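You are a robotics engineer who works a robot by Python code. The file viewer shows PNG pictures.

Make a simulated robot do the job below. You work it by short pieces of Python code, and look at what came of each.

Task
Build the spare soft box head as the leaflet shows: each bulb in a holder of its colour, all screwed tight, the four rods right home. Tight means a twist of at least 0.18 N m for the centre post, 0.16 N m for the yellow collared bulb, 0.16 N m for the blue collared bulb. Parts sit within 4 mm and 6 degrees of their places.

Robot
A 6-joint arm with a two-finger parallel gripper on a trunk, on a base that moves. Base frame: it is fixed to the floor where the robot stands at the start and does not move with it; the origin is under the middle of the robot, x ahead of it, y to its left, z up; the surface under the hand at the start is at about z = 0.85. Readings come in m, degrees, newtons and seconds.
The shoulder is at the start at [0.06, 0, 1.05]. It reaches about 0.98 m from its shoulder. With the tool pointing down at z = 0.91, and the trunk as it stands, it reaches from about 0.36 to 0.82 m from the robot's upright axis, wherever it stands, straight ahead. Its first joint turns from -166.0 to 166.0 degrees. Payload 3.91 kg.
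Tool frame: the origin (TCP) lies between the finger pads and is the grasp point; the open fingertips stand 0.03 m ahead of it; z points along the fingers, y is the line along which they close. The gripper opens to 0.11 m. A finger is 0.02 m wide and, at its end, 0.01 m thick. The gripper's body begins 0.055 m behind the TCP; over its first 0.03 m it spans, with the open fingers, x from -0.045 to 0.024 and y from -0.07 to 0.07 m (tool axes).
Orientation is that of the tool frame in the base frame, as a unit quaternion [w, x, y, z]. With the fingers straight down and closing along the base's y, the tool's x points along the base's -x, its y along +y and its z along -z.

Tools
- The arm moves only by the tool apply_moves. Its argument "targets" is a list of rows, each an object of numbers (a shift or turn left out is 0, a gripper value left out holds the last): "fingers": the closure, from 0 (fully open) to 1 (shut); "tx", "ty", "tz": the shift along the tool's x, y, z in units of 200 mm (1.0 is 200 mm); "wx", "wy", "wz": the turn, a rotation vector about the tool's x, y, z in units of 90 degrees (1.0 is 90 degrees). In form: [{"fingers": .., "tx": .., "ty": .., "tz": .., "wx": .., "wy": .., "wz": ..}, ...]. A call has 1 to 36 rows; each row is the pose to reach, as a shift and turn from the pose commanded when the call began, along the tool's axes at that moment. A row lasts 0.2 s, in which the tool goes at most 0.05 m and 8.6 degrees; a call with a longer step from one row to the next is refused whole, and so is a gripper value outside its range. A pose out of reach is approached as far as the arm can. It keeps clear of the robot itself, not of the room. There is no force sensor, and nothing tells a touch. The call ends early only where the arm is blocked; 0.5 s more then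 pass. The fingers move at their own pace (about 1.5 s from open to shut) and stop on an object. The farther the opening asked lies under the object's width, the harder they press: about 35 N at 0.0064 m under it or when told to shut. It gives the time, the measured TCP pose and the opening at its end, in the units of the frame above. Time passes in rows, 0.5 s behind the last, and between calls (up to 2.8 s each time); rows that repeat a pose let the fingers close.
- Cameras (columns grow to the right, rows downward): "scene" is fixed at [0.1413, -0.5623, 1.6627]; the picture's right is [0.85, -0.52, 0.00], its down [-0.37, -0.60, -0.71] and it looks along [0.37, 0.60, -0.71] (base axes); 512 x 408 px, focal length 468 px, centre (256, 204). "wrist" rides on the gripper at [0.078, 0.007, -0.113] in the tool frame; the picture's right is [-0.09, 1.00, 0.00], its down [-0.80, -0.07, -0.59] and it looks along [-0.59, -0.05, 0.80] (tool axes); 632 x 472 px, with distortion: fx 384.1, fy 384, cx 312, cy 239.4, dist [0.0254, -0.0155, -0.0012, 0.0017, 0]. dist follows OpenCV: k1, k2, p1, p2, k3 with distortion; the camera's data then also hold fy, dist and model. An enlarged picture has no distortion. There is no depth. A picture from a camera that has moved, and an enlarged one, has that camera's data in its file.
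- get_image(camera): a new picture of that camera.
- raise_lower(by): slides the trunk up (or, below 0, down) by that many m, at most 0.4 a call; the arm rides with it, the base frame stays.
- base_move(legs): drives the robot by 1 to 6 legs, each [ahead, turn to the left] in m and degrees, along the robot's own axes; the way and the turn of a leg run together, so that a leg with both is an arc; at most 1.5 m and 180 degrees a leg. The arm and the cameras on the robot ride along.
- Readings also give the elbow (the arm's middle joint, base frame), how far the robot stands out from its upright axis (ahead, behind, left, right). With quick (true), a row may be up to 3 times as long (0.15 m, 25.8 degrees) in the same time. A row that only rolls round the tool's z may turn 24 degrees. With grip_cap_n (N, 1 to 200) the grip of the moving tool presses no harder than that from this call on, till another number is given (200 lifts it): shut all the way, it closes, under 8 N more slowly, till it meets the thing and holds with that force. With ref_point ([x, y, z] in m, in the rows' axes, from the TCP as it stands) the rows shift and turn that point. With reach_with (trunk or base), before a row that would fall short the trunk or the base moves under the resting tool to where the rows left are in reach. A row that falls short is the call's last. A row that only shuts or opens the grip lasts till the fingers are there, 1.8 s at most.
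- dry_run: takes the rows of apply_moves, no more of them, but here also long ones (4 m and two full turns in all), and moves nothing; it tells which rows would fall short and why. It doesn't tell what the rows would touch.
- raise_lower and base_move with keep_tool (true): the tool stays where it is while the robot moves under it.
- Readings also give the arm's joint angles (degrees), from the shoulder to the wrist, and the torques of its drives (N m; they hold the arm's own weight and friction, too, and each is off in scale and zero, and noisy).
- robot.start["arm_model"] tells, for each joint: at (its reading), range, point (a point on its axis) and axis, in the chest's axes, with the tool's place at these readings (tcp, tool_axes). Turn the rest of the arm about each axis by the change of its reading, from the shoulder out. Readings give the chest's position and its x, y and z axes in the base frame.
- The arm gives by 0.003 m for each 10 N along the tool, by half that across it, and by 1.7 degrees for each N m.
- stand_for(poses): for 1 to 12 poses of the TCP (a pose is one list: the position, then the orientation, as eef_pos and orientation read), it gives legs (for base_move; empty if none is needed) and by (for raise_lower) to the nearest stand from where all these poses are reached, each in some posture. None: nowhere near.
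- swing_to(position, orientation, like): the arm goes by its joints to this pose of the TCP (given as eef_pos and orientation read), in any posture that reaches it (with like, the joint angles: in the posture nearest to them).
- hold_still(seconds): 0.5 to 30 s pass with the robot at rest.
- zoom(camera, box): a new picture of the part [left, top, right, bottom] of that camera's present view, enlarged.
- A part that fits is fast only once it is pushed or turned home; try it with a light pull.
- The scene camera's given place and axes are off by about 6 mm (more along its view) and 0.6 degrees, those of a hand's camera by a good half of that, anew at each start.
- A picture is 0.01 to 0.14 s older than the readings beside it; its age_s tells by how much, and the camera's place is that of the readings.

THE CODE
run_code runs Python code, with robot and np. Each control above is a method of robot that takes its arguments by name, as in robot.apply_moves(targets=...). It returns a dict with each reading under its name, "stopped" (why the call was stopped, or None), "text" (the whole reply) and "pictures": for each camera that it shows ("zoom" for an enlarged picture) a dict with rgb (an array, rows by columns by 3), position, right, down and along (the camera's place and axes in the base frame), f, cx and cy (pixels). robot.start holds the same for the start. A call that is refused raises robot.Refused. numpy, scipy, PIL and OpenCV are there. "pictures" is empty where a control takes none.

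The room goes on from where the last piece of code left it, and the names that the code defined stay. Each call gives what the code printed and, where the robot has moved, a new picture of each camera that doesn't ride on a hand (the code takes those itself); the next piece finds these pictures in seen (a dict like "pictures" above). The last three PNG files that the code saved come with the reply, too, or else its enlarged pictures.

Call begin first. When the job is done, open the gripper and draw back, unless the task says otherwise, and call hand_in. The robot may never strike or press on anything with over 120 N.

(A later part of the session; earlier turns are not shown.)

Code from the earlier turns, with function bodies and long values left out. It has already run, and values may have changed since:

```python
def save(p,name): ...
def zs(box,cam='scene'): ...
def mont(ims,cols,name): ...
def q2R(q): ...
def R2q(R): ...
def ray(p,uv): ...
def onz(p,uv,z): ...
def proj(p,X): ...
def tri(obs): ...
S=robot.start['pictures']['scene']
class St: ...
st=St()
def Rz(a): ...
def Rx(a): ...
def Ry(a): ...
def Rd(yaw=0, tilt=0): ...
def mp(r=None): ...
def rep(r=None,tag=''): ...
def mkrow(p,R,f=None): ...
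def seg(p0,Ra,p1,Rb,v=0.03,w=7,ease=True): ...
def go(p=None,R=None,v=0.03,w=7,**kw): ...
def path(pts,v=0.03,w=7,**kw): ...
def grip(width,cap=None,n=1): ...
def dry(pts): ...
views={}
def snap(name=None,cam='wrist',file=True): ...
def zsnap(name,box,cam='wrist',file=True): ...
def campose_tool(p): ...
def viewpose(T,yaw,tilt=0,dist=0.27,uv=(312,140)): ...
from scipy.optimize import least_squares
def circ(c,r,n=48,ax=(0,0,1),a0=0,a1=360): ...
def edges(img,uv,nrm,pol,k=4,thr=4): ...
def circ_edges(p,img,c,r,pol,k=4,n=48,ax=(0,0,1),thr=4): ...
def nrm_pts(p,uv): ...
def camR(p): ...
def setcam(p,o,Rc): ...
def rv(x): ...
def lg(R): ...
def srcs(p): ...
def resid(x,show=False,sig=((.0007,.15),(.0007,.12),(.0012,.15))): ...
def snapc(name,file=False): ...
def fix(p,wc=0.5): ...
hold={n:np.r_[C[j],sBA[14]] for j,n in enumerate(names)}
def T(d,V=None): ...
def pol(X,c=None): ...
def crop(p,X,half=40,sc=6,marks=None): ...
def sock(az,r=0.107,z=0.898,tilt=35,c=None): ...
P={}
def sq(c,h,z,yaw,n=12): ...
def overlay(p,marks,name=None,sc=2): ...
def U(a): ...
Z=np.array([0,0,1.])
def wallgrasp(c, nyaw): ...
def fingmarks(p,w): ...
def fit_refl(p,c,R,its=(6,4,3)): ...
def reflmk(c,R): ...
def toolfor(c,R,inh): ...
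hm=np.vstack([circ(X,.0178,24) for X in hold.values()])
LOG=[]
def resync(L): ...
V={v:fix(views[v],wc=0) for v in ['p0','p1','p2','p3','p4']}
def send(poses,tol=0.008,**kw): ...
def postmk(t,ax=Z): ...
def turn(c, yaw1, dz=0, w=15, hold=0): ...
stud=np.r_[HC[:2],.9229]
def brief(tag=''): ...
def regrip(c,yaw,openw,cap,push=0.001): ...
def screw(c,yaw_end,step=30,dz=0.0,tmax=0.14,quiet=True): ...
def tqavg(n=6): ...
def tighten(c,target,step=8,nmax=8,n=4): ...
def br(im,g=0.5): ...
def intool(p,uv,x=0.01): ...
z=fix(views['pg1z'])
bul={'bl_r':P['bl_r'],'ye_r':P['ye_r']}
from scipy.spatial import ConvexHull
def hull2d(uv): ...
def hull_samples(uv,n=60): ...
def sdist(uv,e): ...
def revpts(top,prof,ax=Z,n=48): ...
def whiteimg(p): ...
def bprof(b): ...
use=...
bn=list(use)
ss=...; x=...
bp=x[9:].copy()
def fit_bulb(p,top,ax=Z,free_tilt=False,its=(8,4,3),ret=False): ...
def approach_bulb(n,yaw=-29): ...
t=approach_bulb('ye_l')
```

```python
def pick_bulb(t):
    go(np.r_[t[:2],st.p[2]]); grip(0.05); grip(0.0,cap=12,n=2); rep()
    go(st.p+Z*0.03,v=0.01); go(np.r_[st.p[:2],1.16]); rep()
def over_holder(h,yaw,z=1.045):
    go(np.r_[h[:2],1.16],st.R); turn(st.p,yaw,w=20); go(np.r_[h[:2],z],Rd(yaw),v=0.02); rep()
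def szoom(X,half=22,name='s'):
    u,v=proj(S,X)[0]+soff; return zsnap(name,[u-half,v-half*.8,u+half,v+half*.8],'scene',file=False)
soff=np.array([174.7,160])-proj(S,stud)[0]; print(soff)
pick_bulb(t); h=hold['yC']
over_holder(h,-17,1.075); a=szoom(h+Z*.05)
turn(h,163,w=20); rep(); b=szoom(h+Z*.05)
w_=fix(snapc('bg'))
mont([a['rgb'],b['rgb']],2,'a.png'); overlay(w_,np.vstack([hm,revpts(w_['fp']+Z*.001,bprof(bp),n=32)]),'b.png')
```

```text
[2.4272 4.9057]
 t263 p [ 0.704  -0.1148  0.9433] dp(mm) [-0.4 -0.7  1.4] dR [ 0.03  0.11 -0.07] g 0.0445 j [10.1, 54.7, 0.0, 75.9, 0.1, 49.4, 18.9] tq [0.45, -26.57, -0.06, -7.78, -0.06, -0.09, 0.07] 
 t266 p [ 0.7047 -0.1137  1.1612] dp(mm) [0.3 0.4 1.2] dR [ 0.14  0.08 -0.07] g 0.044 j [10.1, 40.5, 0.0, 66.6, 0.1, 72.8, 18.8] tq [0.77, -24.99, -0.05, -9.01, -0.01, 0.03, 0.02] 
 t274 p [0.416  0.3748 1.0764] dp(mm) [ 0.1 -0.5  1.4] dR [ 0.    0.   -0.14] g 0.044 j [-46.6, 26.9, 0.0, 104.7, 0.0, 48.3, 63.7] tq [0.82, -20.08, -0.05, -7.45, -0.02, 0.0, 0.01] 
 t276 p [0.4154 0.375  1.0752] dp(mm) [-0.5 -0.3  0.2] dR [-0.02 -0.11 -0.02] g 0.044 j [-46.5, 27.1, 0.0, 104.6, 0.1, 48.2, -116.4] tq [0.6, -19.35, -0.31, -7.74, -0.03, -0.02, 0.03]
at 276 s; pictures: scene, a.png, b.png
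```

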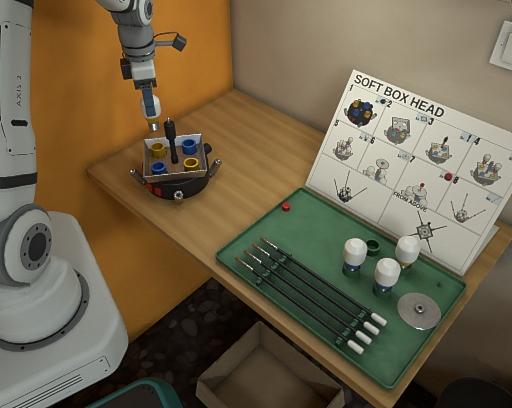

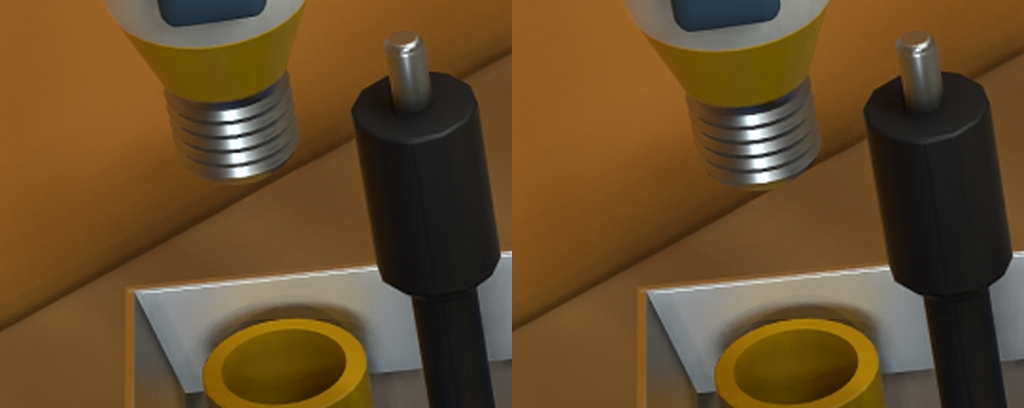

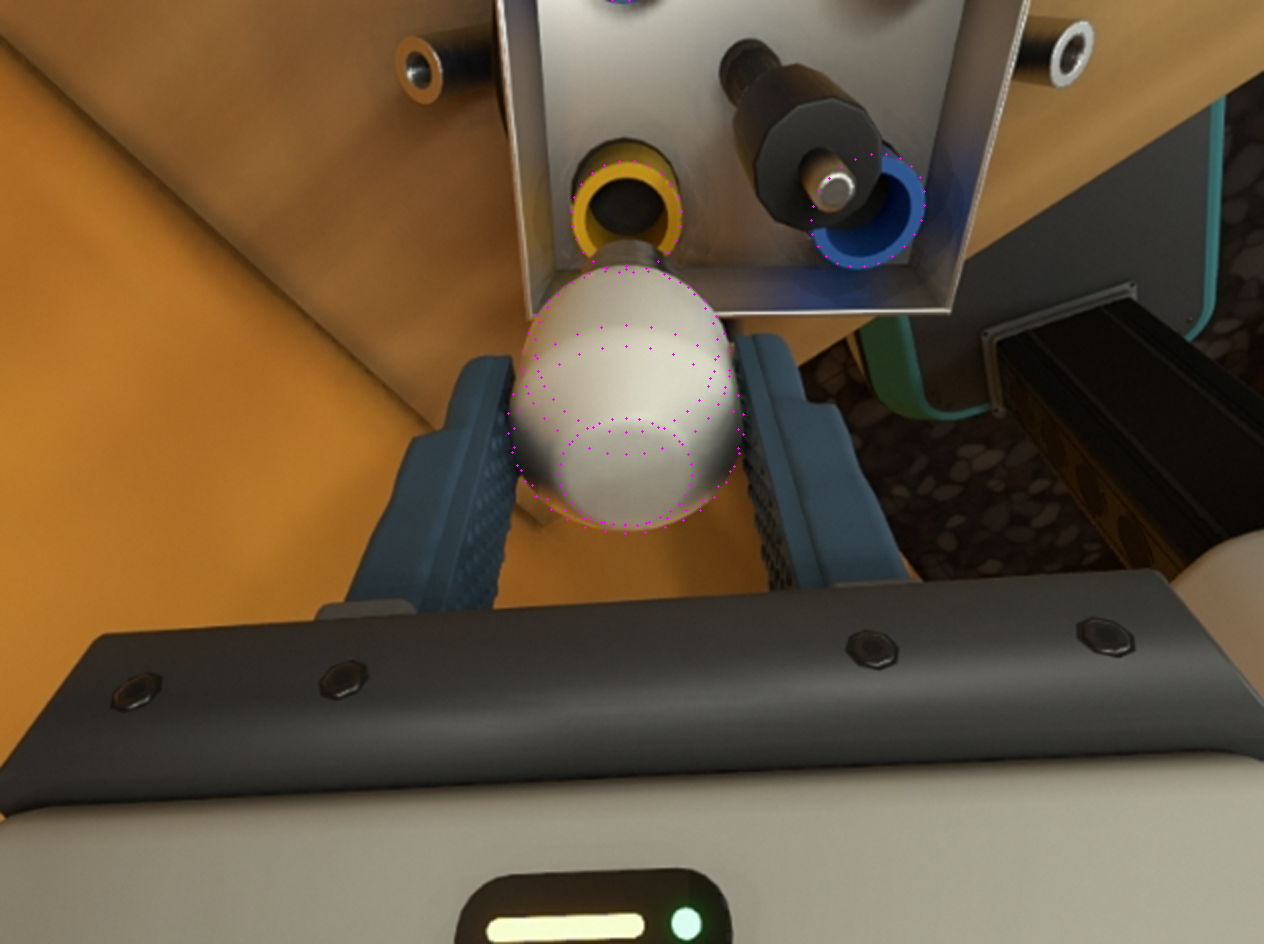

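```python
def fz():
    # rough upward load (N) from shoulder and elbow torque, relative to a stored baseline
    return st.last['joint torques'][1]
def lower_until(z0,z1,step=0.002,thr=1.7):
    go(np.r_[st.p[:2],z0],v=0.012); base=st.last['joint torques'][1]; brief()
    z_=z0; log=[]
    while z_>z1+1e-6:
        z_=max(z1,z_-step); go(np.r_[st.p[:2],z_]); p,_=mp(); tq=st.last['joint torques']
        log.append((round(z_,4),round((p[2]-z_)*1000,1),tq[1],tq[3]))
        if tq[1]-base>thr: print(log); return True
    print(log); return False
turn(h,159); go(np.r_[h[:2],1.05]-st.R[:,0]*0.0008)
print(lower_until(1.030,0.998)); brief()
a=szoom(h+Z*.02); w_=snapc('bg'); mont([a['rgb'],w_['rgb']],2,'a.png')
```

```text
yaw 159 z 1.0308 (cmd 1.0300) dxy [-0.8 -0.7] dyaw 0.02 g 0.044 j7 -112.4 tq [1.09, -20.84, -0.07, -6.9, -0.07, -0.15, -0.02]
[(1.028, np.float64(0.3), -20.44, -7.28), (1.026, np.float64(0.4), -20.27, -6.72), (1.024, np.float64(1.3), -20.48, -6.71), (1.022, np.float64(0.9), -20.6, -6.71), (1.02, np.float64(-0.5), -20.74, -6.87), (1.018, np.float64(0.5), -20.5, -6.76), (1.016, np.float64(1.4), -20.63, -6.96), (1.014, np.float64(-0.3), -20.5, -6.63), (1.012, np.float64(-0.1), -20.71, -5.81), (1.01, np.float64(-0.1), -21.42, -7.41), (1.008, np.float64(1.9), -19.44, -5.18), (1.006, np.float64(3.8), -16.31, -5.18)]
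True
 yaw 159 z 1.0098 (cmd 1.0060) dxy [-0.6  0.2] dyaw -0.09 g 0.0441 j7 -112.5 tq [0.61, -16.31, -0.05, -5.18, -0.17, -0.2, 0.06]
at 284 s; pictures: scene, a.png
```

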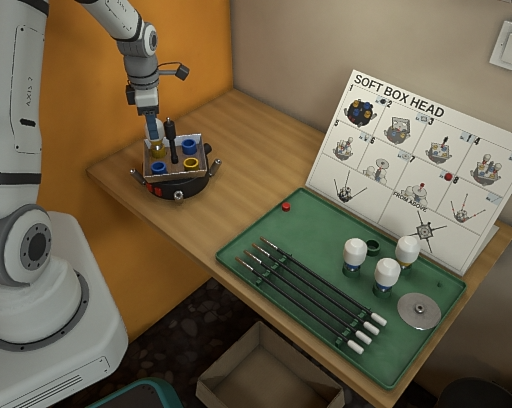

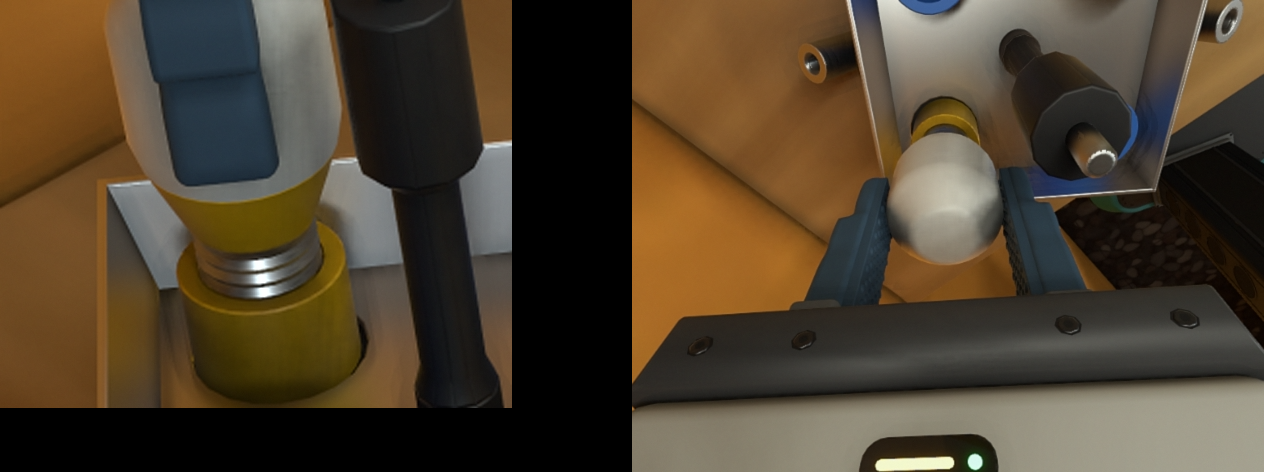

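```python
go(np.r_[st.p[:2],1.0078])
t=screw(h,-111,step=30,dz=0.0036,tmax=0.17,quiet=False); print(t)
a=szoom(h+Z*.02); w_=snapc('bg'); mont([a['rgb'],w_['rgb']],2,'a.png')
```

```text
yaw 129 z 1.0096 (cmd 1.0075) dxy [-0.6  0.2] dyaw 0.18 g 0.0441 j7 -82.6 tq [0.97, -18.02, 0.03, -5.7, -0.03, -0.13, 0.07]
 yaw 99 z 1.0099 (cmd 1.0072) dxy [0.  0.5] dyaw 0.33 g 0.0441 j7 -52.4 tq [0.88, -17.89, -0.07, -5.93, 0.05, -0.05, 0.08]
 yaw 69 z 1.0096 (cmd 1.0069) dxy [0.  0.6] dyaw 0.22 g 0.0441 j7 -22.3 tq [0.87, -18.12, -0.13, -5.87, 0.1, -0.15, 0.04]
 yaw 39 z 1.0073 (cmd 1.0066) dxy [0.3 0.2] dyaw 0.15 g 0.0441 j7 7.7 tq [0.88, -18.28, 0.03, -5.83, 0.15, -0.18, 0.07]
 yaw 9 z 1.0070 (cmd 1.0063) dxy [0.3 0.3] dyaw 0.06 g 0.0441 j7 37.7 tq [0.86, -18.38, -0.14, -5.82, 0.11, -0.19, 0.08]
 yaw -21 z 1.0096 (cmd 1.0060) dxy [-0.2 -0.4] dyaw -0.09 g 0.0441 j7 67.8 tq [0.76, -18.57, -0.14, -5.53, -0.03, -0.16, 0.08]
 yaw -51 z 1.0093 (cmd 1.0057) dxy [-0.1 -0.4] dyaw -0.18 g 0.0441 j7 97.7 tq [0.83, -18.39, -0.09, -5.8, -0.09, -0.4, 0.09]
 yaw -81 z 1.0079 (cmd 1.0054) dxy [-1.   0.1] dyaw 0.08 g 0.0441 j7 127.3 tq [0.86, -18.83, 0.0, -6.22, -0.03, -0.02, 0.02]
 yaw -111 z 1.0076 (cmd 1.0051) dxy [-1.   0.1] dyaw 0.06 g 0.0441 j7 157.3 tq [0.85, -18.23, -0.13, -5.6, -0.19, -0.26, 0.02]
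[(129, 0.07, -18.0), (99, 0.08, -17.9), (69, 0.04, -18.1), (39, 0.07, -18.3), (9, 0.08, -18.4), (-21, 0.08, -18.6), (-51, 0.09, -18.4), (-81, 0.02, -18.8), (-111, 0.02, -18.2)]
 yaw -111 z 1.0076 (cmd 1.0051) dxy [-1.   0.1] dyaw 0.06 g 0.0441 j7 157.3 tq [0.85, -18.23, -0.13, -5.6, -0.19, -0.26, 0.02]
False
at 292 s; pictures: scene, a.png
```

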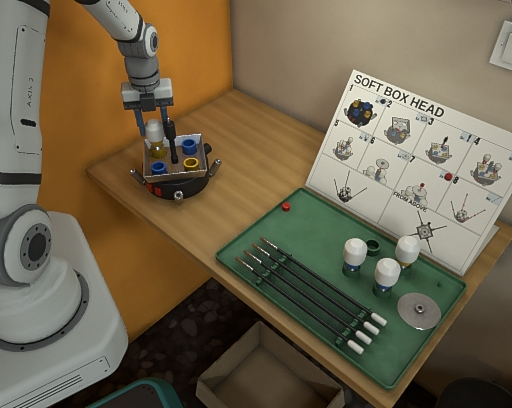

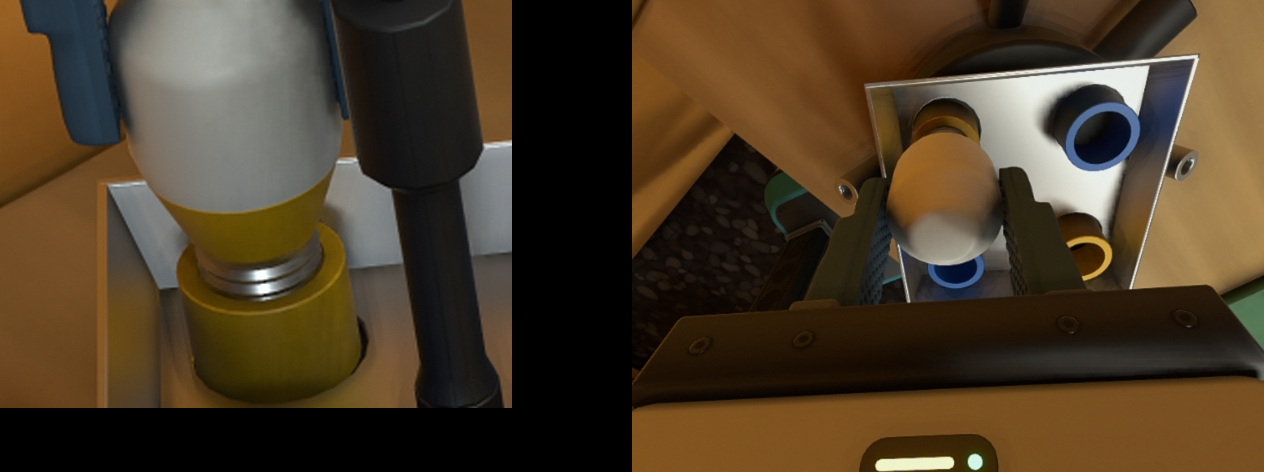

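```python
def regrip_bulb(h,yaw,up=0.0,cap=12,push=0.001):
    go(st.p+Z*0.0015); z_=st.p[2]+up; grip(0.054)
    go(np.r_[h[:2],z_+0.07],v=0.03); turn(h,yaw,w=23); go(np.r_[h[:2],z_],Rd(yaw),v=0.025)
    grip(0.0,cap=cap,n=2); go(st.p-Z*push); brief('regrip')
regrip_bulb(h,159)
t=screw(h,-111,step=20,dz=0.0036,tmax=0.17); print(t)
a=szoom(h+Z*.02); ims=[a['rgb']]
if not t:
    regrip_bulb(h,159,up=0.001)
    t=screw(h,-111,step=15,dz=0.0036,tmax=0.17); print(t)
    ims.append(szoom(h+Z*.02)['rgb'])
mont(ims,2,'a.png')
```

```text
regrip yaw 159 z 1.0069 (cmd 1.0056) dxy [0.5 1.5] dyaw -0.09 g 0.044 j7 -112.5 tq [0.85, -22.13, 0.07, -7.6, -0.05, -0.24, 0.03]
[(139, -0.03, -20.8), (119, 0.04, -19.0), (99, 0.01, -19.2), (79, 0.04, -20.3), (59, 0.06, -20.4), (39, 0.03, -20.2), (19, 0.04, -21.0), (-1, 0.05, -20.4), (-21, 0.03, -20.3), (-41, 0.05, -20.2), (-61, 0.0, -19.7), (-81, 0.05, -20.3), (-101, 0.01, -19.3), (-111, 0.04, -19.1)]
 yaw -111 z 1.0033 (cmd 1.0029) dxy [-0.2 -0.4] dyaw 0.06 g 0.044 j7 157.5 tq [0.77, -19.09, -0.07, -6.09, -0.05, -0.22, 0.04]
False
regrip yaw 159 z 1.0053 (cmd 1.0044) dxy [-0.1  0.7] dyaw -0.09 g 0.0442 j7 -112.5 tq [0.9, -20.6, 0.04, -6.62, -0.07, -0.11, 0.01]
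[(144, 0.1, -19.5), (129, 0.1, -19.3), (114, 0.07, -19.3), (99, 0.08, -19.2), (84, 0.06, -19.2), (69, 0.1, -19.1), (54, 0.09, -19.1), (39, 0.08, -19.1), (24, 0.11, -19.0), (9, 0.06, -18.8), (-6, 0.07, -19.1), (-21, 0.09, -19.1), (-36, 0.1, -18.9), (-51, 0.07, -18.7), (-66, 0.08, -19.1), (-81, 0.05, -18.8), (-96, 0.08, -19.2), (-111, 0.08, -18.3)]
 yaw -111 z 1.0018 (cmd 1.0017) dxy [0.9 0.6] dyaw 0.22 g 0.0442 j7 157.3 tq [0.85, -18.26, -0.08, -4.22, -0.08, 0.32, 0.08]
False
at 332 s; pictures: scene, a.png
```

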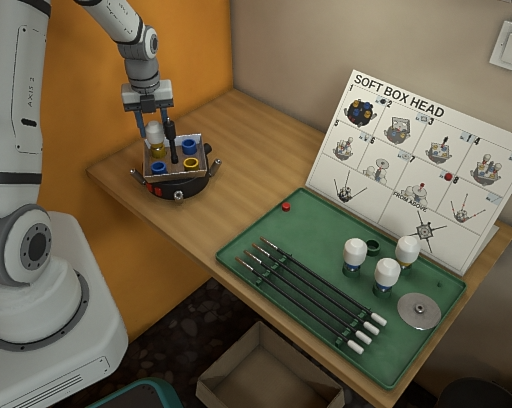

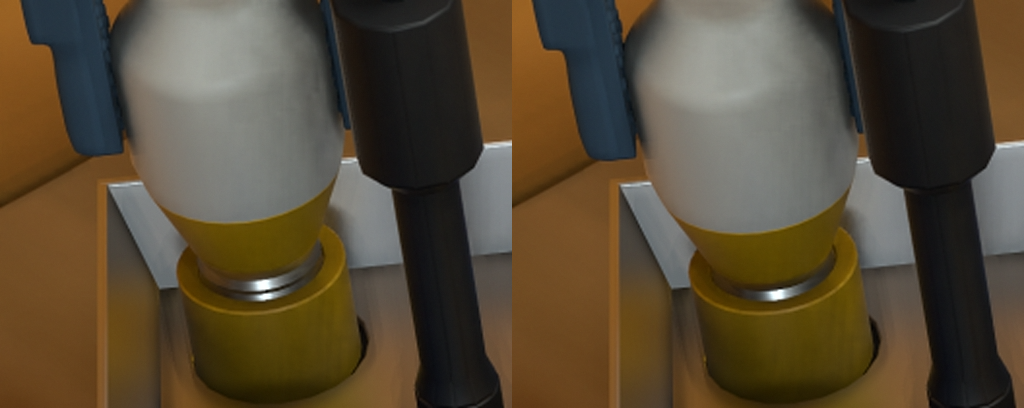

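```python
regrip_bulb(h,159,up=0.0,push=0.0005)
t=screw(h,-111,step=12,dz=0.0036,tmax=0.2); print(t)
a=szoom(h+Z*.02); w_=snapc('bg'); mont([a['rgb'],w_['rgb']],2,'a.png')
```

```text
regrip yaw 159 z 1.0029 (cmd 1.0027) dxy [-1.3  1.4] dyaw 0.13 g 0.0442 j7 -112.5 tq [0.72, -20.04, -0.09, -6.27, -0.15, 0.05, 0.07]
[(147, 0.06, -20.1), (135, 0.0, -20.1), (123, 0.04, -20.1), (111, 0.02, -20.3), (99, 0.04, -19.5), (87, 0.06, -20.3), (75, 0.04, -21.3), (63, 0.0, -20.1), (51, 0.07, -20.2), (39, 0.01, -20.4), (27, -0.01, -20.3), (15, 0.05, -20.2), (3, 0.0, -20.5), (-9, 0.0, -20.6), (-21, 0.05, -20.4), (-33, -0.03, -20.7), (-45, 0.05, -20.4), (-57, 0.06, -20.7), (-69, 0.03, -20.8), (-81, 0.06, -20.5), (-93, 0.14, -20.9), (-105, 0.28, -20.5)]
 yaw -105 z 0.9989 (cmd 1.0001) dxy [-0.3 -0.4] dyaw 0.37 g 0.0442 j7 151.0 tq [1.12, -20.5, -0.13, -6.53, 0.22, -0.16, 0.28]
True
at 353 s; pictures: scene, a.png
```

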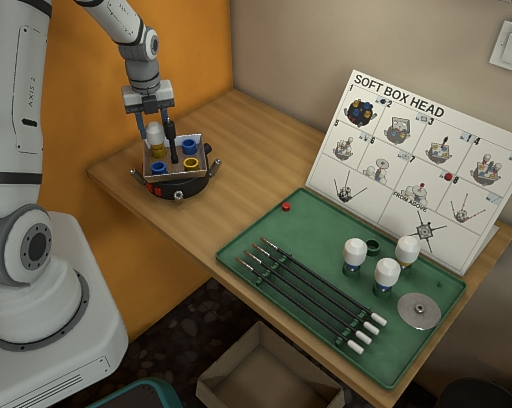

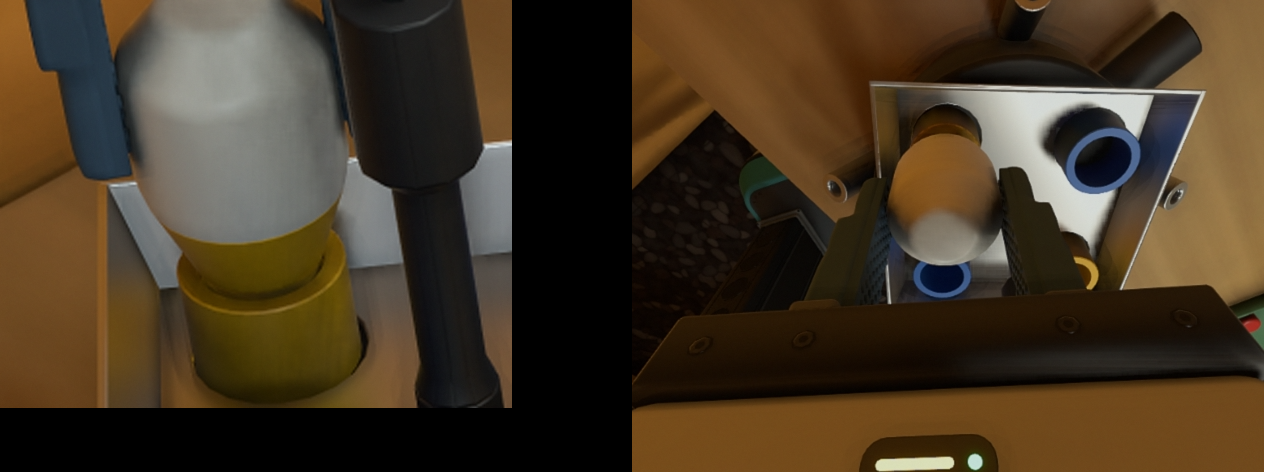

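```python
for k in range(2):
    turn(h,st.yaw-6); brief()
def release_bulb():
    grip(0.054); go(st.p+Z*0.075,v=0.025); go(np.r_[st.p[:2],1.12])
release_bulb()
a=zsnap('s',[120,105,220,205],'scene',file=False)
t=approach_bulb('ye_r'); save(a,'b.png')
```

```text
yaw -111 z 0.9989 (cmd 1.0001) dxy [-0.3 -0.4] dyaw 0.64 g 0.0442 j7 156.8 tq [1.06, -20.62, 0.02, -6.47, 0.15, -0.14, 0.3]
 yaw -117 z 0.9988 (cmd 1.0001) dxy [-0.2 -0.3] dyaw 0.60 g 0.0443 j7 162.8 tq [0.87, -20.52, 0.04, -6.56, 0.12, -0.09, 0.29]
 t366 p [ 0.7248 -0.1858  0.9422] dp(mm) [ 0.2 -0.4  0.3] dR [ 0.11 -0.03  0.18] g 0.0622 j [15.6, 59.8, 0.0, 65.1, 0.3, 55.1, 13.0] tq [0.73, -29.28, -0.13, -7.69, 0.03, -0.07, 0.05] 
bulb fit [ 0.7246 -0.1864  0.9429] [0. 0. 1.] 80 0.1253745133863049
offset mm [ 0.0327 -1.0428 -1.005 ] in tool [-0.3406 -0.7419 -0.8438]
at 366 s; pictures: scene, a.png, b.png
```

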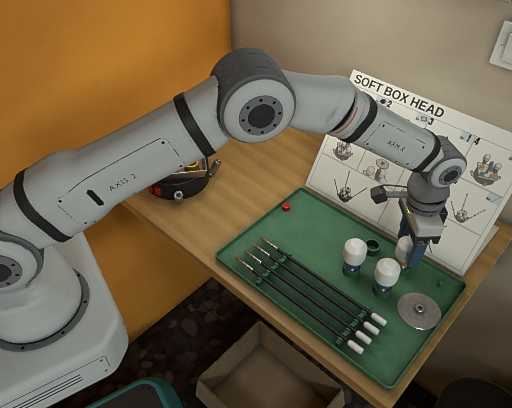

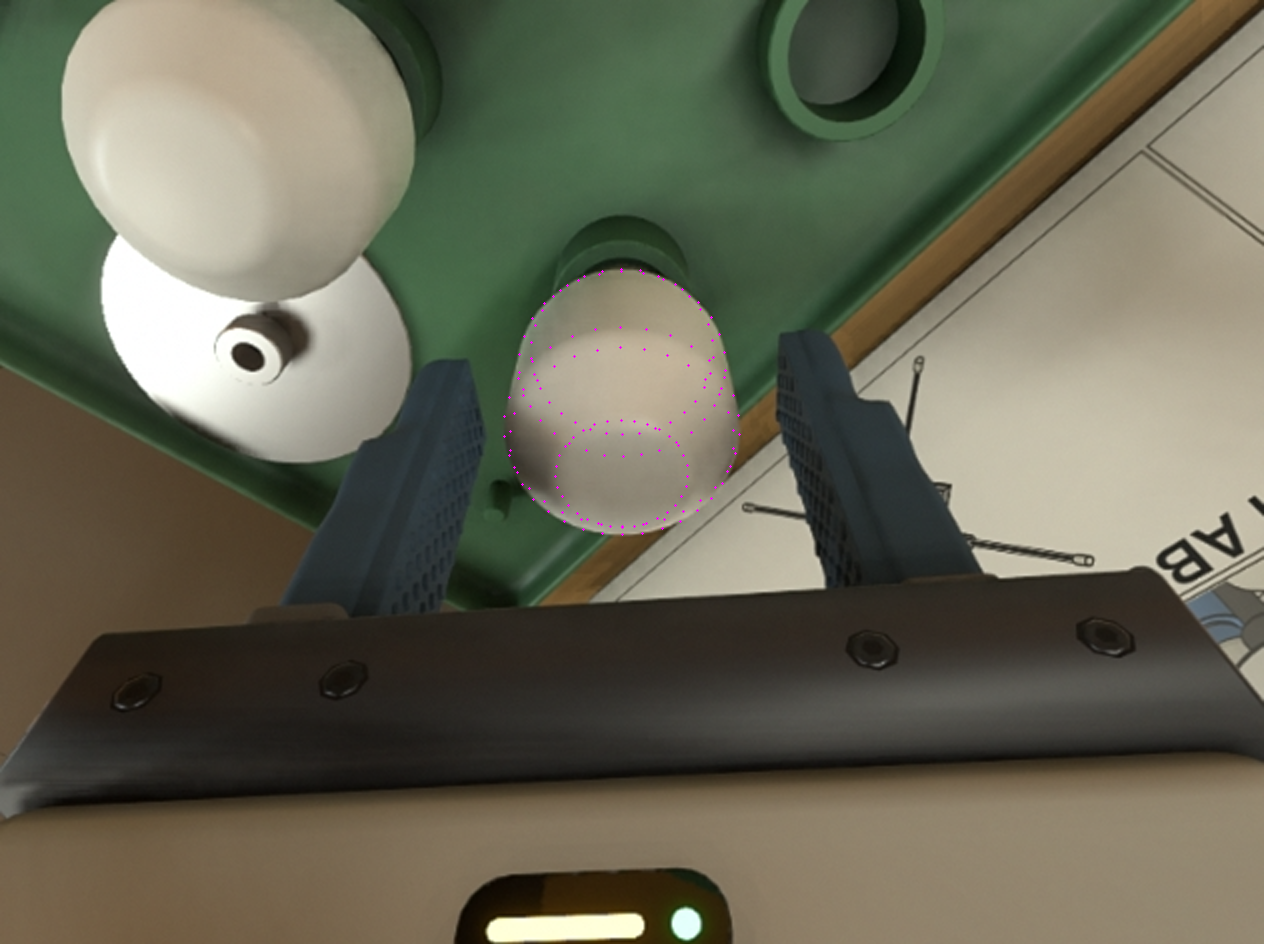

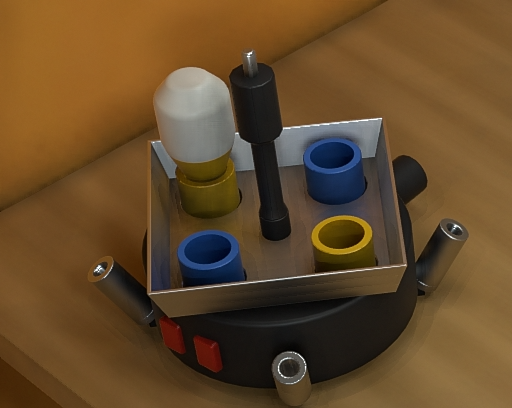

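```python
def base_check(h):
    over_holder(h,-17,1.075); a=szoom(h+Z*.05)
    turn(h,163,w=20); rep(); b=szoom(h+Z*.05)
    mont([a['rgb'],b['rgb']],2,'a.png'); return a,b
pick_bulb(t); h=hold['yA']
a,b=base_check(h)
```

```text
t369 p [ 0.7235 -0.1852  0.9411] dp(mm) [-1.1  1.2 -0.8] dR [ 0.02 -0.36  0.29] g 0.0441 j [15.7, 59.6, 0.0, 65.6, 0.1, 54.5, 13.1] tq [0.6, -28.91, -0.08, -7.59, -0.1, -0.08, 0.06] 
 t373 p [ 0.7236 -0.187   1.1595] dp(mm) [-1.  -0.6 -0.5] dR [ 0.02 -0.36  0.29] g 0.0441 j [15.8, 46.9, 0.0, 55.2, 0.1, 77.6, 13.0] tq [0.95, -26.9, 0.1, -9.15, -0.05, 0.04, -0.03] 
 t379 p [0.4586 0.2758 1.0753] dp(mm) [-1.6  0.4  0.3] dR [ 0.24  0.08 -0.02] g 0.0441 j [-34.6, 23.4, 0.0, 110.9, 0.1, 45.6, 51.5] tq [0.36, -18.39, -0.13, -7.49, -0.01, -0.06, 0.04] 
 t382 p [0.4587 0.2762 1.0756] dp(mm) [-1.5  0.8  0.6] dR [ 0.    0.   -0.02] g 0.0441 j [-34.7, 23.4, 0.0, 110.8, 0.0, 45.8, -128.4] tq [0.55, -18.32, -0.21, -7.52, -0.04, 0.02, 0.03]
at 382 s; pictures: scene, a.png
```

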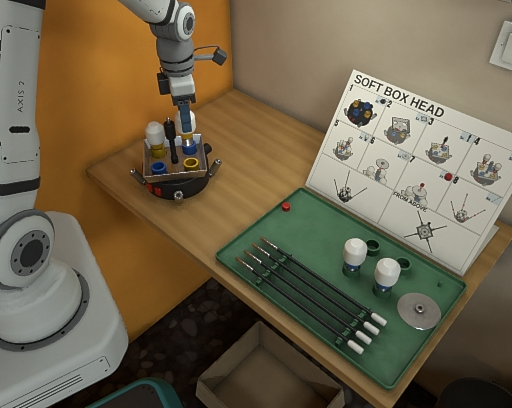

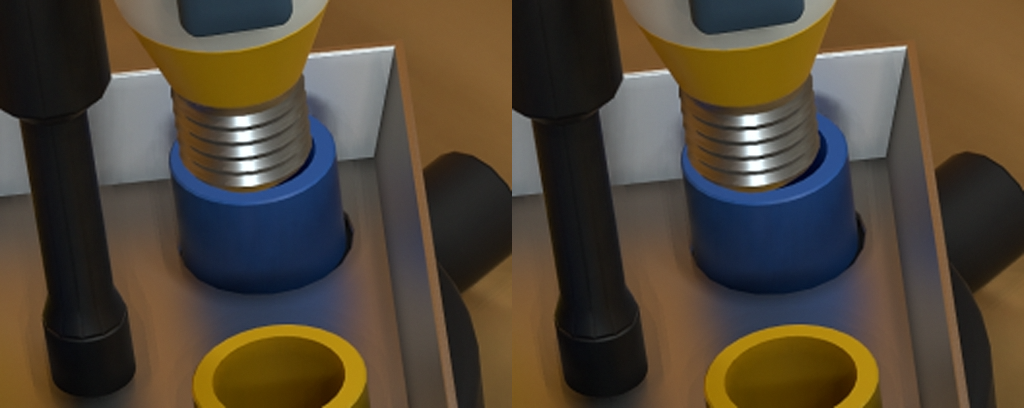

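```python
def lower_until(z0,z1,step=0.002,thr=1.7):
    go(np.r_[st.p[:2],z0],v=0.012); base=st.last['joint torques'][1]; brief()
    z_=z0; log=[]
    while z_>z1+1e-6:
        z_=max(z1,z_-step); go(np.r_[st.p[:2],z_]); p,_=mp(); tq=st.last['joint torques']
        log.append((round(z_,4),round(float(p[2]-z_)*1000,1),tq[1],tq[3]))
        if tq[1]-base>thr: print(log); return True
    print(log); return False
print(np.round(np.mean([m-cp for cp,cR,m,mR in LOG[-14:]],0)*1000,2))
def insert_bulb(h,y0,offx):
    turn(h,y0,w=20); go(np.r_[h[:2],1.05]-st.R[:,0]*offx)
    lower_until(1.030,1.006); brief()
    assert st.p[2]<1.011, 'met something early'
    go(np.r_[st.p[:2],1.008])
def run_bulb(h,y0,y1):
    ims=[szoom(h+Z*.02)['rgb']]
    for k in range(4):
        if k: regrip_bulb(h,y0,up=0.0,push=0.001 if k<3 else 0.0007)
        t=screw(h,y1,step=30 if k<3 else 12,dz=0.0036,tmax=0.2); ims.append(szoom(h+Z*.02)['rgb'])
        if t: break
    mont(ims,3,'a.png'); return t
insert_bulb(h,159,-0.0005)
print(run_bulb(h,159,-111))
```

```text
[-0.72  0.02 -0.25]
 yaw 159 z 1.0296 (cmd 1.0300) dxy [-0.6 -0.1] dyaw 0.13 g 0.0441 j7 -124.5 tq [1.01, -19.19, -0.1, -6.46, -0.09, -0.12, 0.01]
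[(1.028, 0.4, -18.83, -6.5), (1.026, -0.4, -19.2, -6.62), (1.024, 0.3, -19.23, -6.42), (1.022, -0.2, -19.06, -6.51), (1.02, -0.2, -19.09, -6.81), (1.018, -0.3, -19.1, -6.4), (1.016, -0.1, -19.26, -6.3), (1.014, -0.7, -19.3, -6.59), (1.012, -0.8, -19.25, -6.27), (1.01, 0.0, -20.63, -6.73), (1.008, 2.0, -17.14, -6.04)]
 yaw 159 z 1.0100 (cmd 1.0080) dxy [-0.3 -0.9] dyaw 0.13 g 0.0441 j7 -124.6 tq [0.71, -17.14, 0.05, -6.04, -0.07, -0.21, 0.05]
[(129, 0.08, -17.5), (99, 0.02, -17.6), (69, 0.08, -17.7), (39, 0.08, -17.3), (9, 0.06, -17.2), (-21, 0.05, -17.5), (-51, 0.07, -17.4), (-81, 0.06, -18.0), (-111, 0.07, -17.2)]
 yaw -111 z 1.0073 (cmd 1.0053) dxy [-0.4 -0.4] dyaw -0.60 g 0.0441 j7 146.2 tq [0.67, -17.22, 0.07, -5.57, 0.11, -0.07, 0.07]
regrip yaw 159 z 1.0074 (cmd 1.0058) dxy [-0.8 -0.4] dyaw 0.02 g 0.044 j7 -124.4 tq [0.75, -17.12, 0.09, -5.98, 0.01, -0.24, -0.03]
[(129, 0.05, -17.6), (99, 0.09, -17.5), (69, 0.08, -17.5), (39, 0.02, -17.6), (9, 0.09, -17.7), (-21, 0.09, -17.9), (-51, 0.08, -18.4), (-81, 0.09, -17.6), (-111, 0.08, -17.9)]
 yaw -111 z 1.0033 (cmd 1.0031) dxy [-0.2 -0.2] dyaw -0.03 g 0.044 j7 145.5 tq [0.83, -17.86, -0.12, -5.88, -0.06, -0.18, 0.08]
regrip yaw 159 z 1.0040 (cmd 1.0036) dxy [0.1 0. ] dyaw 0.02 g 0.0439 j7 -124.3 tq [0.71, -20.92, 0.01, -7.13, -0.02, -0.23, 0.0]
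[(129, 0.01, -20.9), (99, 0.09, -20.6), (69, 0.09, -20.5), (39, 0.01, -20.6), (9, 0.1, -20.9), (-21, 0.09, -20.8), (-51, 0.04, -20.9), (-81, 0.04, -20.9), (-111, 0.09, -21.9)]
 yaw -111 z 1.0009 (cmd 1.0009) dxy [-0.3 -0.6] dyaw -0.19 g 0.0439 j7 145.8 tq [0.18, -21.87, 0.06, -7.96, 0.13, -0.78, 0.09]
regrip yaw 159 z 1.0020 (cmd 1.0017) dxy [-0.1 -0.5] dyaw -0.09 g 0.0441 j7 -124.4 tq [0.83, -18.93, -0.08, -6.48, -0.04, -0.08, 0.02]
[(147, 0.08, -17.5), (135, 0.07, -17.8), (123, 0.0, -17.7), (111, 0.05, -19.9), (99, -0.03, -17.8), (87, -0.02, -17.7), (75, -0.01, -17.6), (63, 0.07, -17.8), (51, 0.05, -18.7), (39, 0.05, -18.9), (27, 0.03, -19.0), (15, 0.02, -19.8), (3, 0.09, -18.9), (-9, 0.05, -19.5), (-21, 0.01, -18.8), (-33, 0.08, -18.8), (-45, 0.09, -18.9), (-57, -0.01, -19.0), (-69, 0.03, -19.2), (-81, 0.04, -19.2), (-93, 0.14, -19.2), (-105, 0.3, -19.1)]
 yaw -105 z 0.9998 (cmd 0.9991) dxy [0.4 0.8] dyaw 0.46 g 0.0441 j7 139.0 tq [1.24, -19.05, 0.09, -6.43, 0.23, 0.0, 0.3]
True
at 451 s; pictures: scene, a.png
```

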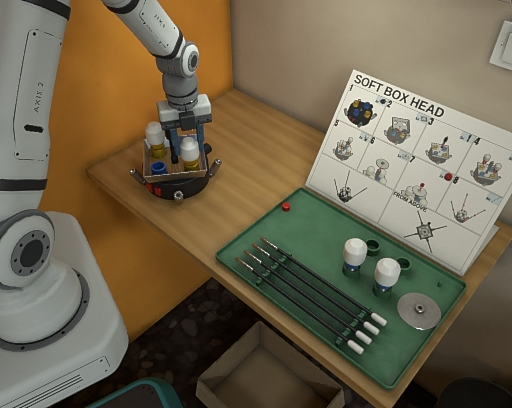

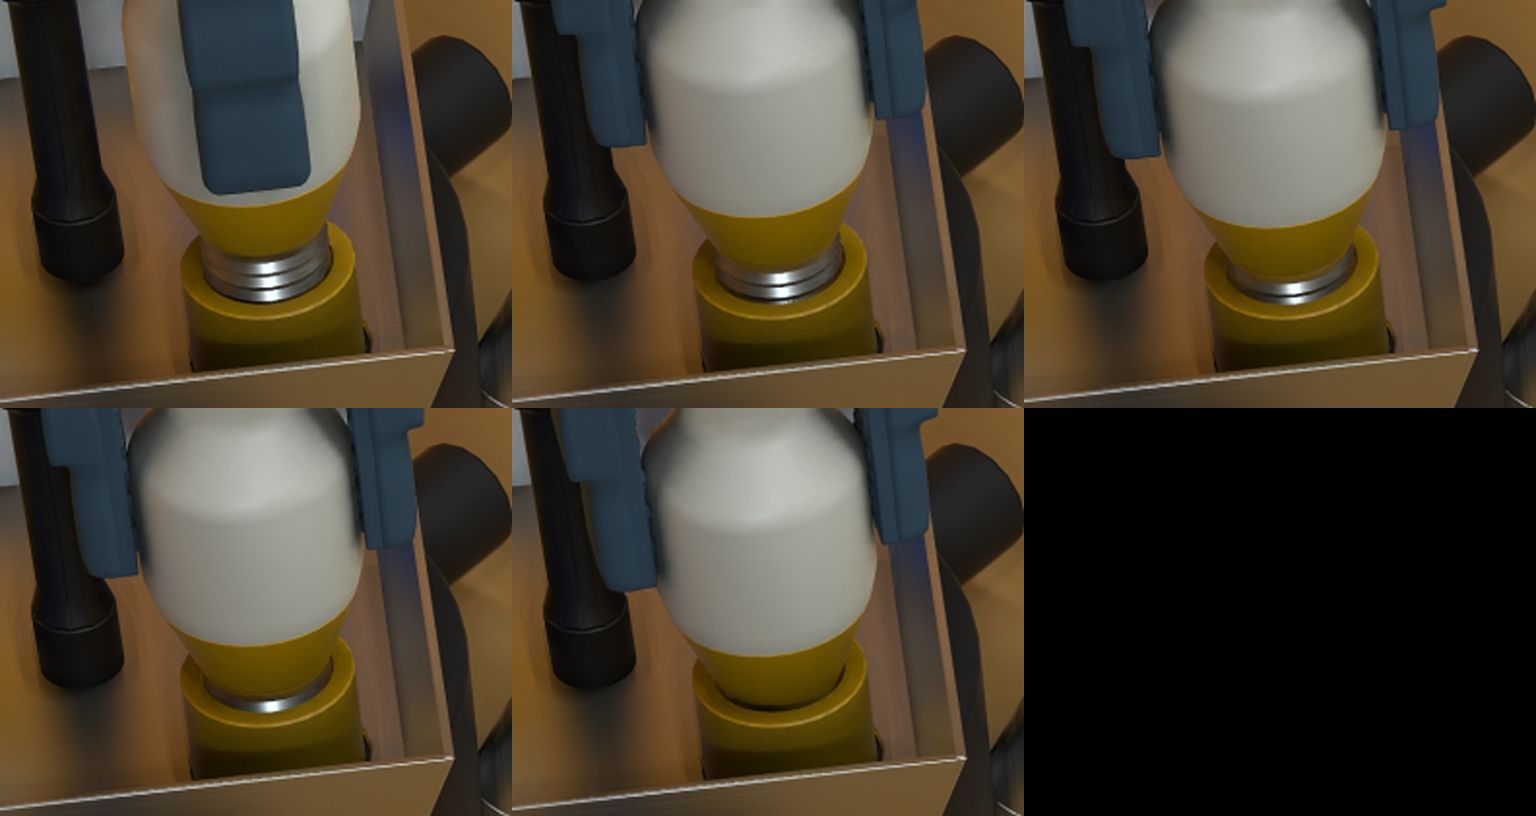

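```python
for k in range(2):
    turn(h,st.yaw-6); brief()
release_bulb()
t=approach_bulb('bl_l')
assert np.linalg.norm((t-bul['bl_l'])[:2])<0.0025
import shutil; shutil.copy('a.png','b.png')
pick_bulb(t); h=hold['bB']
a,b=base_check(h)
```

```text
yaw -111 z 0.9997 (cmd 0.9991) dxy [0.5 0.8] dyaw 0.80 g 0.0441 j7 144.7 tq [0.8, -18.88, -0.21, -6.33, 0.15, -0.11, 0.31]
 yaw -117 z 0.9996 (cmd 0.9991) dxy [0.5 0.8] dyaw 0.70 g 0.0443 j7 150.7 tq [1.0, -18.93, -0.05, -6.32, 0.17, -0.08, 0.27]
 t463 p [ 0.6284 -0.1343  0.9418] dp(mm) [-0.3 -0.  -0.1] dR [ 0.05 -0.25 -0.18] g 0.062 j [13.3, 46.5, 0.0, 93.6, 0.1, 39.6, 15.7] tq [0.71, -25.17, -0.04, -6.92, -0.01, -0.09, 0.04] 
bulb fit [ 0.6295 -0.1354  0.9428] [0. 0. 1.] 84 0.1908262068262161
offset mm [ 0.8041 -1.1552 -1.1038] in tool [-1.3921 -0.5422 -0.9385]
 t466 p [ 0.6284 -0.1352  0.9425] dp(mm) [-1.1  0.2  0.6] dR [-0.06 -0.22 -0.07] g 0.0445 j [13.4, 46.7, 0.0, 93.1, 0.0, 40.1, 15.6] tq [1.07, -23.82, -0.05, -6.99, 0.03, -0.08, -0.02] 
 t470 p [ 0.6288 -0.1346  1.1602] dp(mm) [-0.7  0.8  0.2] dR [ 0.05 -0.25 -0.07] g 0.0445 j [13.4, 30.0, 0.0, 85.0, 0.0, 64.9, 15.7] tq [0.56, -21.57, -0.17, -8.8, -0.03, 0.01, 0.03] 
 t476 p [0.4873 0.3474 1.0767] dp(mm) [-0.7 -0.   1.7] dR [-0.02 -0.11 -0.02] g 0.0445 j [-39.1, 31.0, 0.0, 97.8, -0.1, 51.1, 56.2] tq [0.78, -21.77, 0.08, -7.52, 0.01, -0.07, -0.01] 
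 t479 p [0.4875 0.3478 1.0772] dp(mm) [-0.5  0.4  2.2] dR [0.02 0.11 0.2 ] g 0.0445 j [-39.1, 31.0, 0.0, 97.7, 0.1, 51.3, -124.0] tq [0.5, -21.68, 0.08, -7.82, -0.08, -0.01, 0.01]
at 479 s; pictures: scene, b.png, a.png
```

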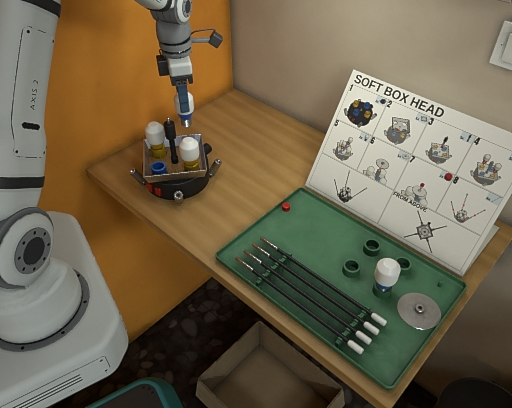

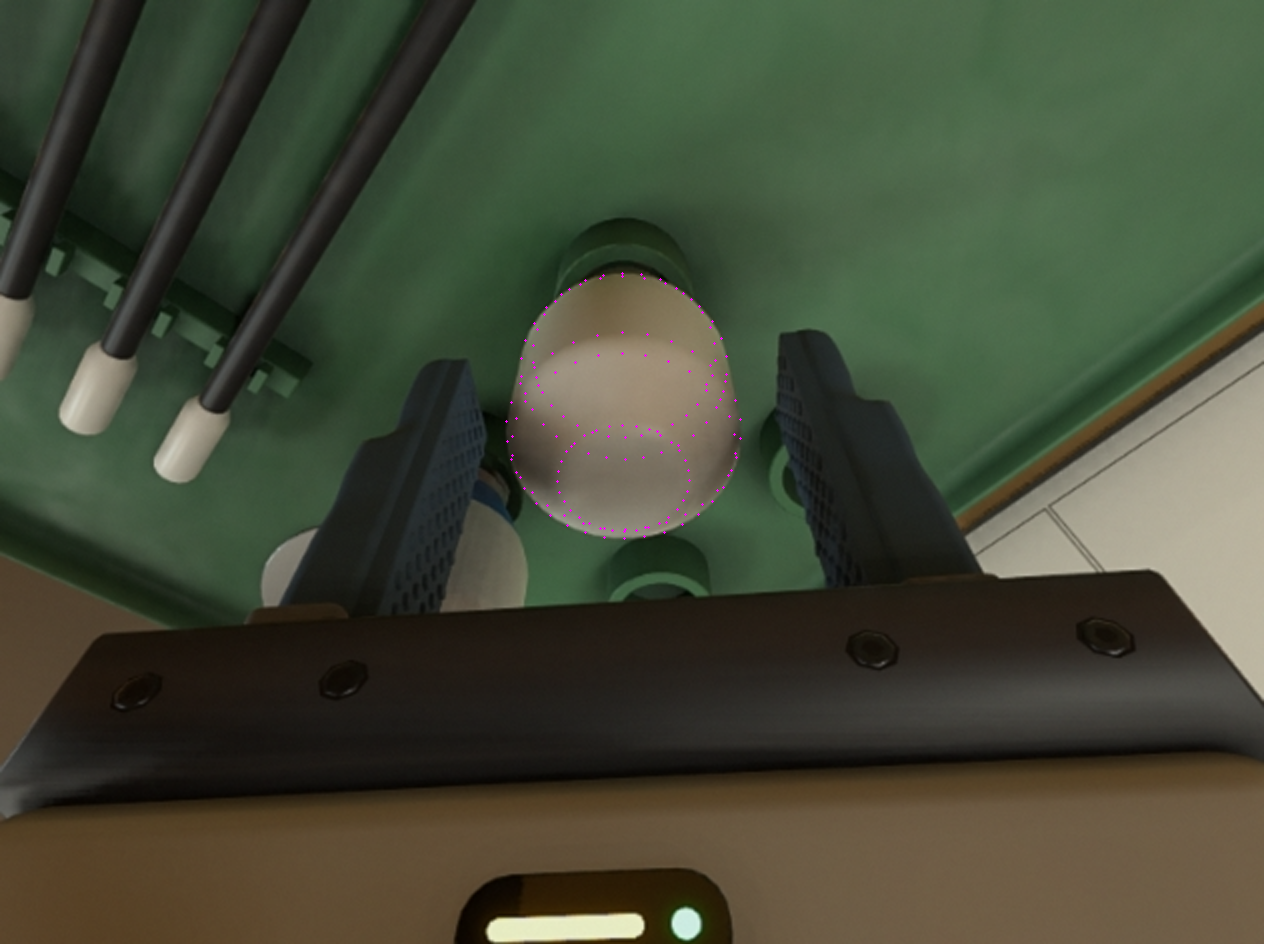

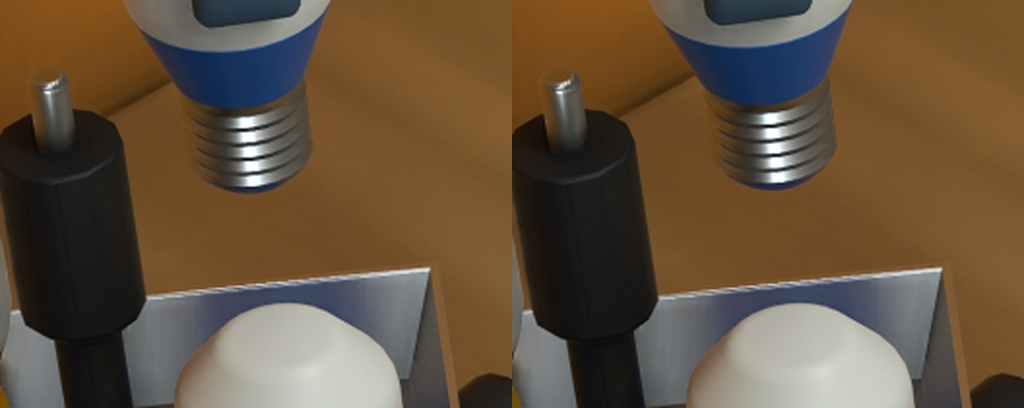

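```python
print(np.round(np.mean([m-cp for cp,cR,m,mR in LOG[-14:]],0)*1000,2))
st.p=st.p+np.array([-.0005,0,0]); LOG.clear()
insert_bulb(h,195,0.0011)
print(run_bulb(h,195,-115))
```

```text
[-0.69  0.12  0.35]
 yaw 195 z 1.0303 (cmd 1.0300) dxy [ 0.5 -1.2] dyaw -0.18 g 0.0445 j7 -155.9 tq [0.76, -22.28, -0.04, -7.57, -0.04, -0.12, 0.01]
[(1.028, 0.8, -21.8, -7.57), (1.026, 1.2, -21.97, -7.41), (1.024, -1.2, -22.02, -7.46), (1.022, 0.9, -21.76, -6.91), (1.02, 0.9, -22.12, -7.5), (1.018, 0.0, -22.49, -6.98), (1.016, 0.7, -22.23, -7.23), (1.014, 0.6, -21.99, -7.38), (1.012, 0.1, -22.85, -6.89), (1.01, -0.1, -22.4, -7.54), (1.008, 1.8, -20.14, -6.56)]
 yaw 195 z 1.0098 (cmd 1.0080) dxy [0.2 0.4] dyaw -0.18 g 0.0445 j7 -155.8 tq [0.65, -20.14, -0.03, -6.56, -0.18, -0.29, 0.06]
[(165, 0.04, -19.1), (135, 0.06, -19.4), (105, 0.08, -21.4), (75, 0.1, -21.2), (45, 0.09, -19.4), (15, 0.09, -19.7), (-15, 0.09, -19.7), (-45, 0.08, -19.7), (-75, 0.09, -20.4), (-105, 0.1, -20.8), (-115, 0.03, -20.7)]
 yaw -115 z 1.0078 (cmd 1.0049) dxy [-0.5 -0. ] dyaw -0.07 g 0.0445 j7 154.2 tq [0.69, -20.74, -0.07, -6.12, -0.04, -0.25, 0.03]
regrip yaw 195 z 1.0068 (cmd 1.0054) dxy [1.1 0.2] dyaw 0.06 g 0.0443 j7 -156.0 tq [-1.13, -22.25, -0.09, -6.45, 0.31, -0.07, 0.05]
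[(165, 0.09, -21.0), (135, 0.03, -20.9), (105, 0.09, -20.7), (75, 0.09, -20.4), (45, 0.07, -21.1), (15, 0.07, -20.9), (-15, 0.04, -19.9), (-45, 0.0, -20.2), (-75, 0.02, -20.2), (-105, 0.09, -20.2), (-115, 0.07, -20.0)]
 yaw -115 z 1.0032 (cmd 1.0023) dxy [0.4 1. ] dyaw 0.25 g 0.0443 j7 154.0 tq [0.55, -19.97, -0.02, -6.34, 0.08, -0.16, 0.07]
regrip yaw 195 z 1.0043 (cmd 1.0028) dxy [0.6 0.4] dyaw -0.07 g 0.043 j7 -156.0 tq [0.86, -20.19, 0.1, -6.44, 0.05, -0.11, 0.0]
[(165, 0.08, -20.4), (135, 0.1, -20.4), (105, 0.08, -20.3), (75, 0.09, -20.4), (45, 0.05, -20.0), (15, 0.04, -20.1), (-15, 0.05, -19.9), (-45, 0.09, -20.5), (-75, 0.1, -20.1), (-105, 0.08, -20.8), (-115, 0.03, -20.9)]
 yaw -115 z 1.0008 (cmd 0.9997) dxy [-0.8  0.2] dyaw -0.07 g 0.043 j7 154.5 tq [-0.78, -20.85, 0.0, -6.15, 0.23, 0.2, 0.03]
regrip yaw 195 z 1.0007 (cmd 1.0005) dxy [-0.1  1.3] dyaw 0.06 g 0.0436 j7 -155.7 tq [0.89, -22.13, -0.3, -6.98, -0.08, -0.16, 0.03]
[(183, -0.01, -20.7), (171, 0.03, -21.6), (159, 0.04, -21.7), (147, 0.04, -21.5), (135, 0.03, -21.1), (123, 0.01, -20.3), (111, 0.11, -21.7), (99, 0.02, -21.6), (87, 0.07, -21.7), (75, 0.0, -21.7), (63, 0.19, -21.7), (51, 0.29, -20.6)]
 yaw 51 z 0.9996 (cmd 0.9991) dxy [0.6 0.1] dyaw 0.59 g 0.0436 j7 -12.5 tq [0.93, -20.58, -0.08, -6.43, 0.23, -0.08, 0.29]
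True
at 548 s; pictures: scene, a.png
```

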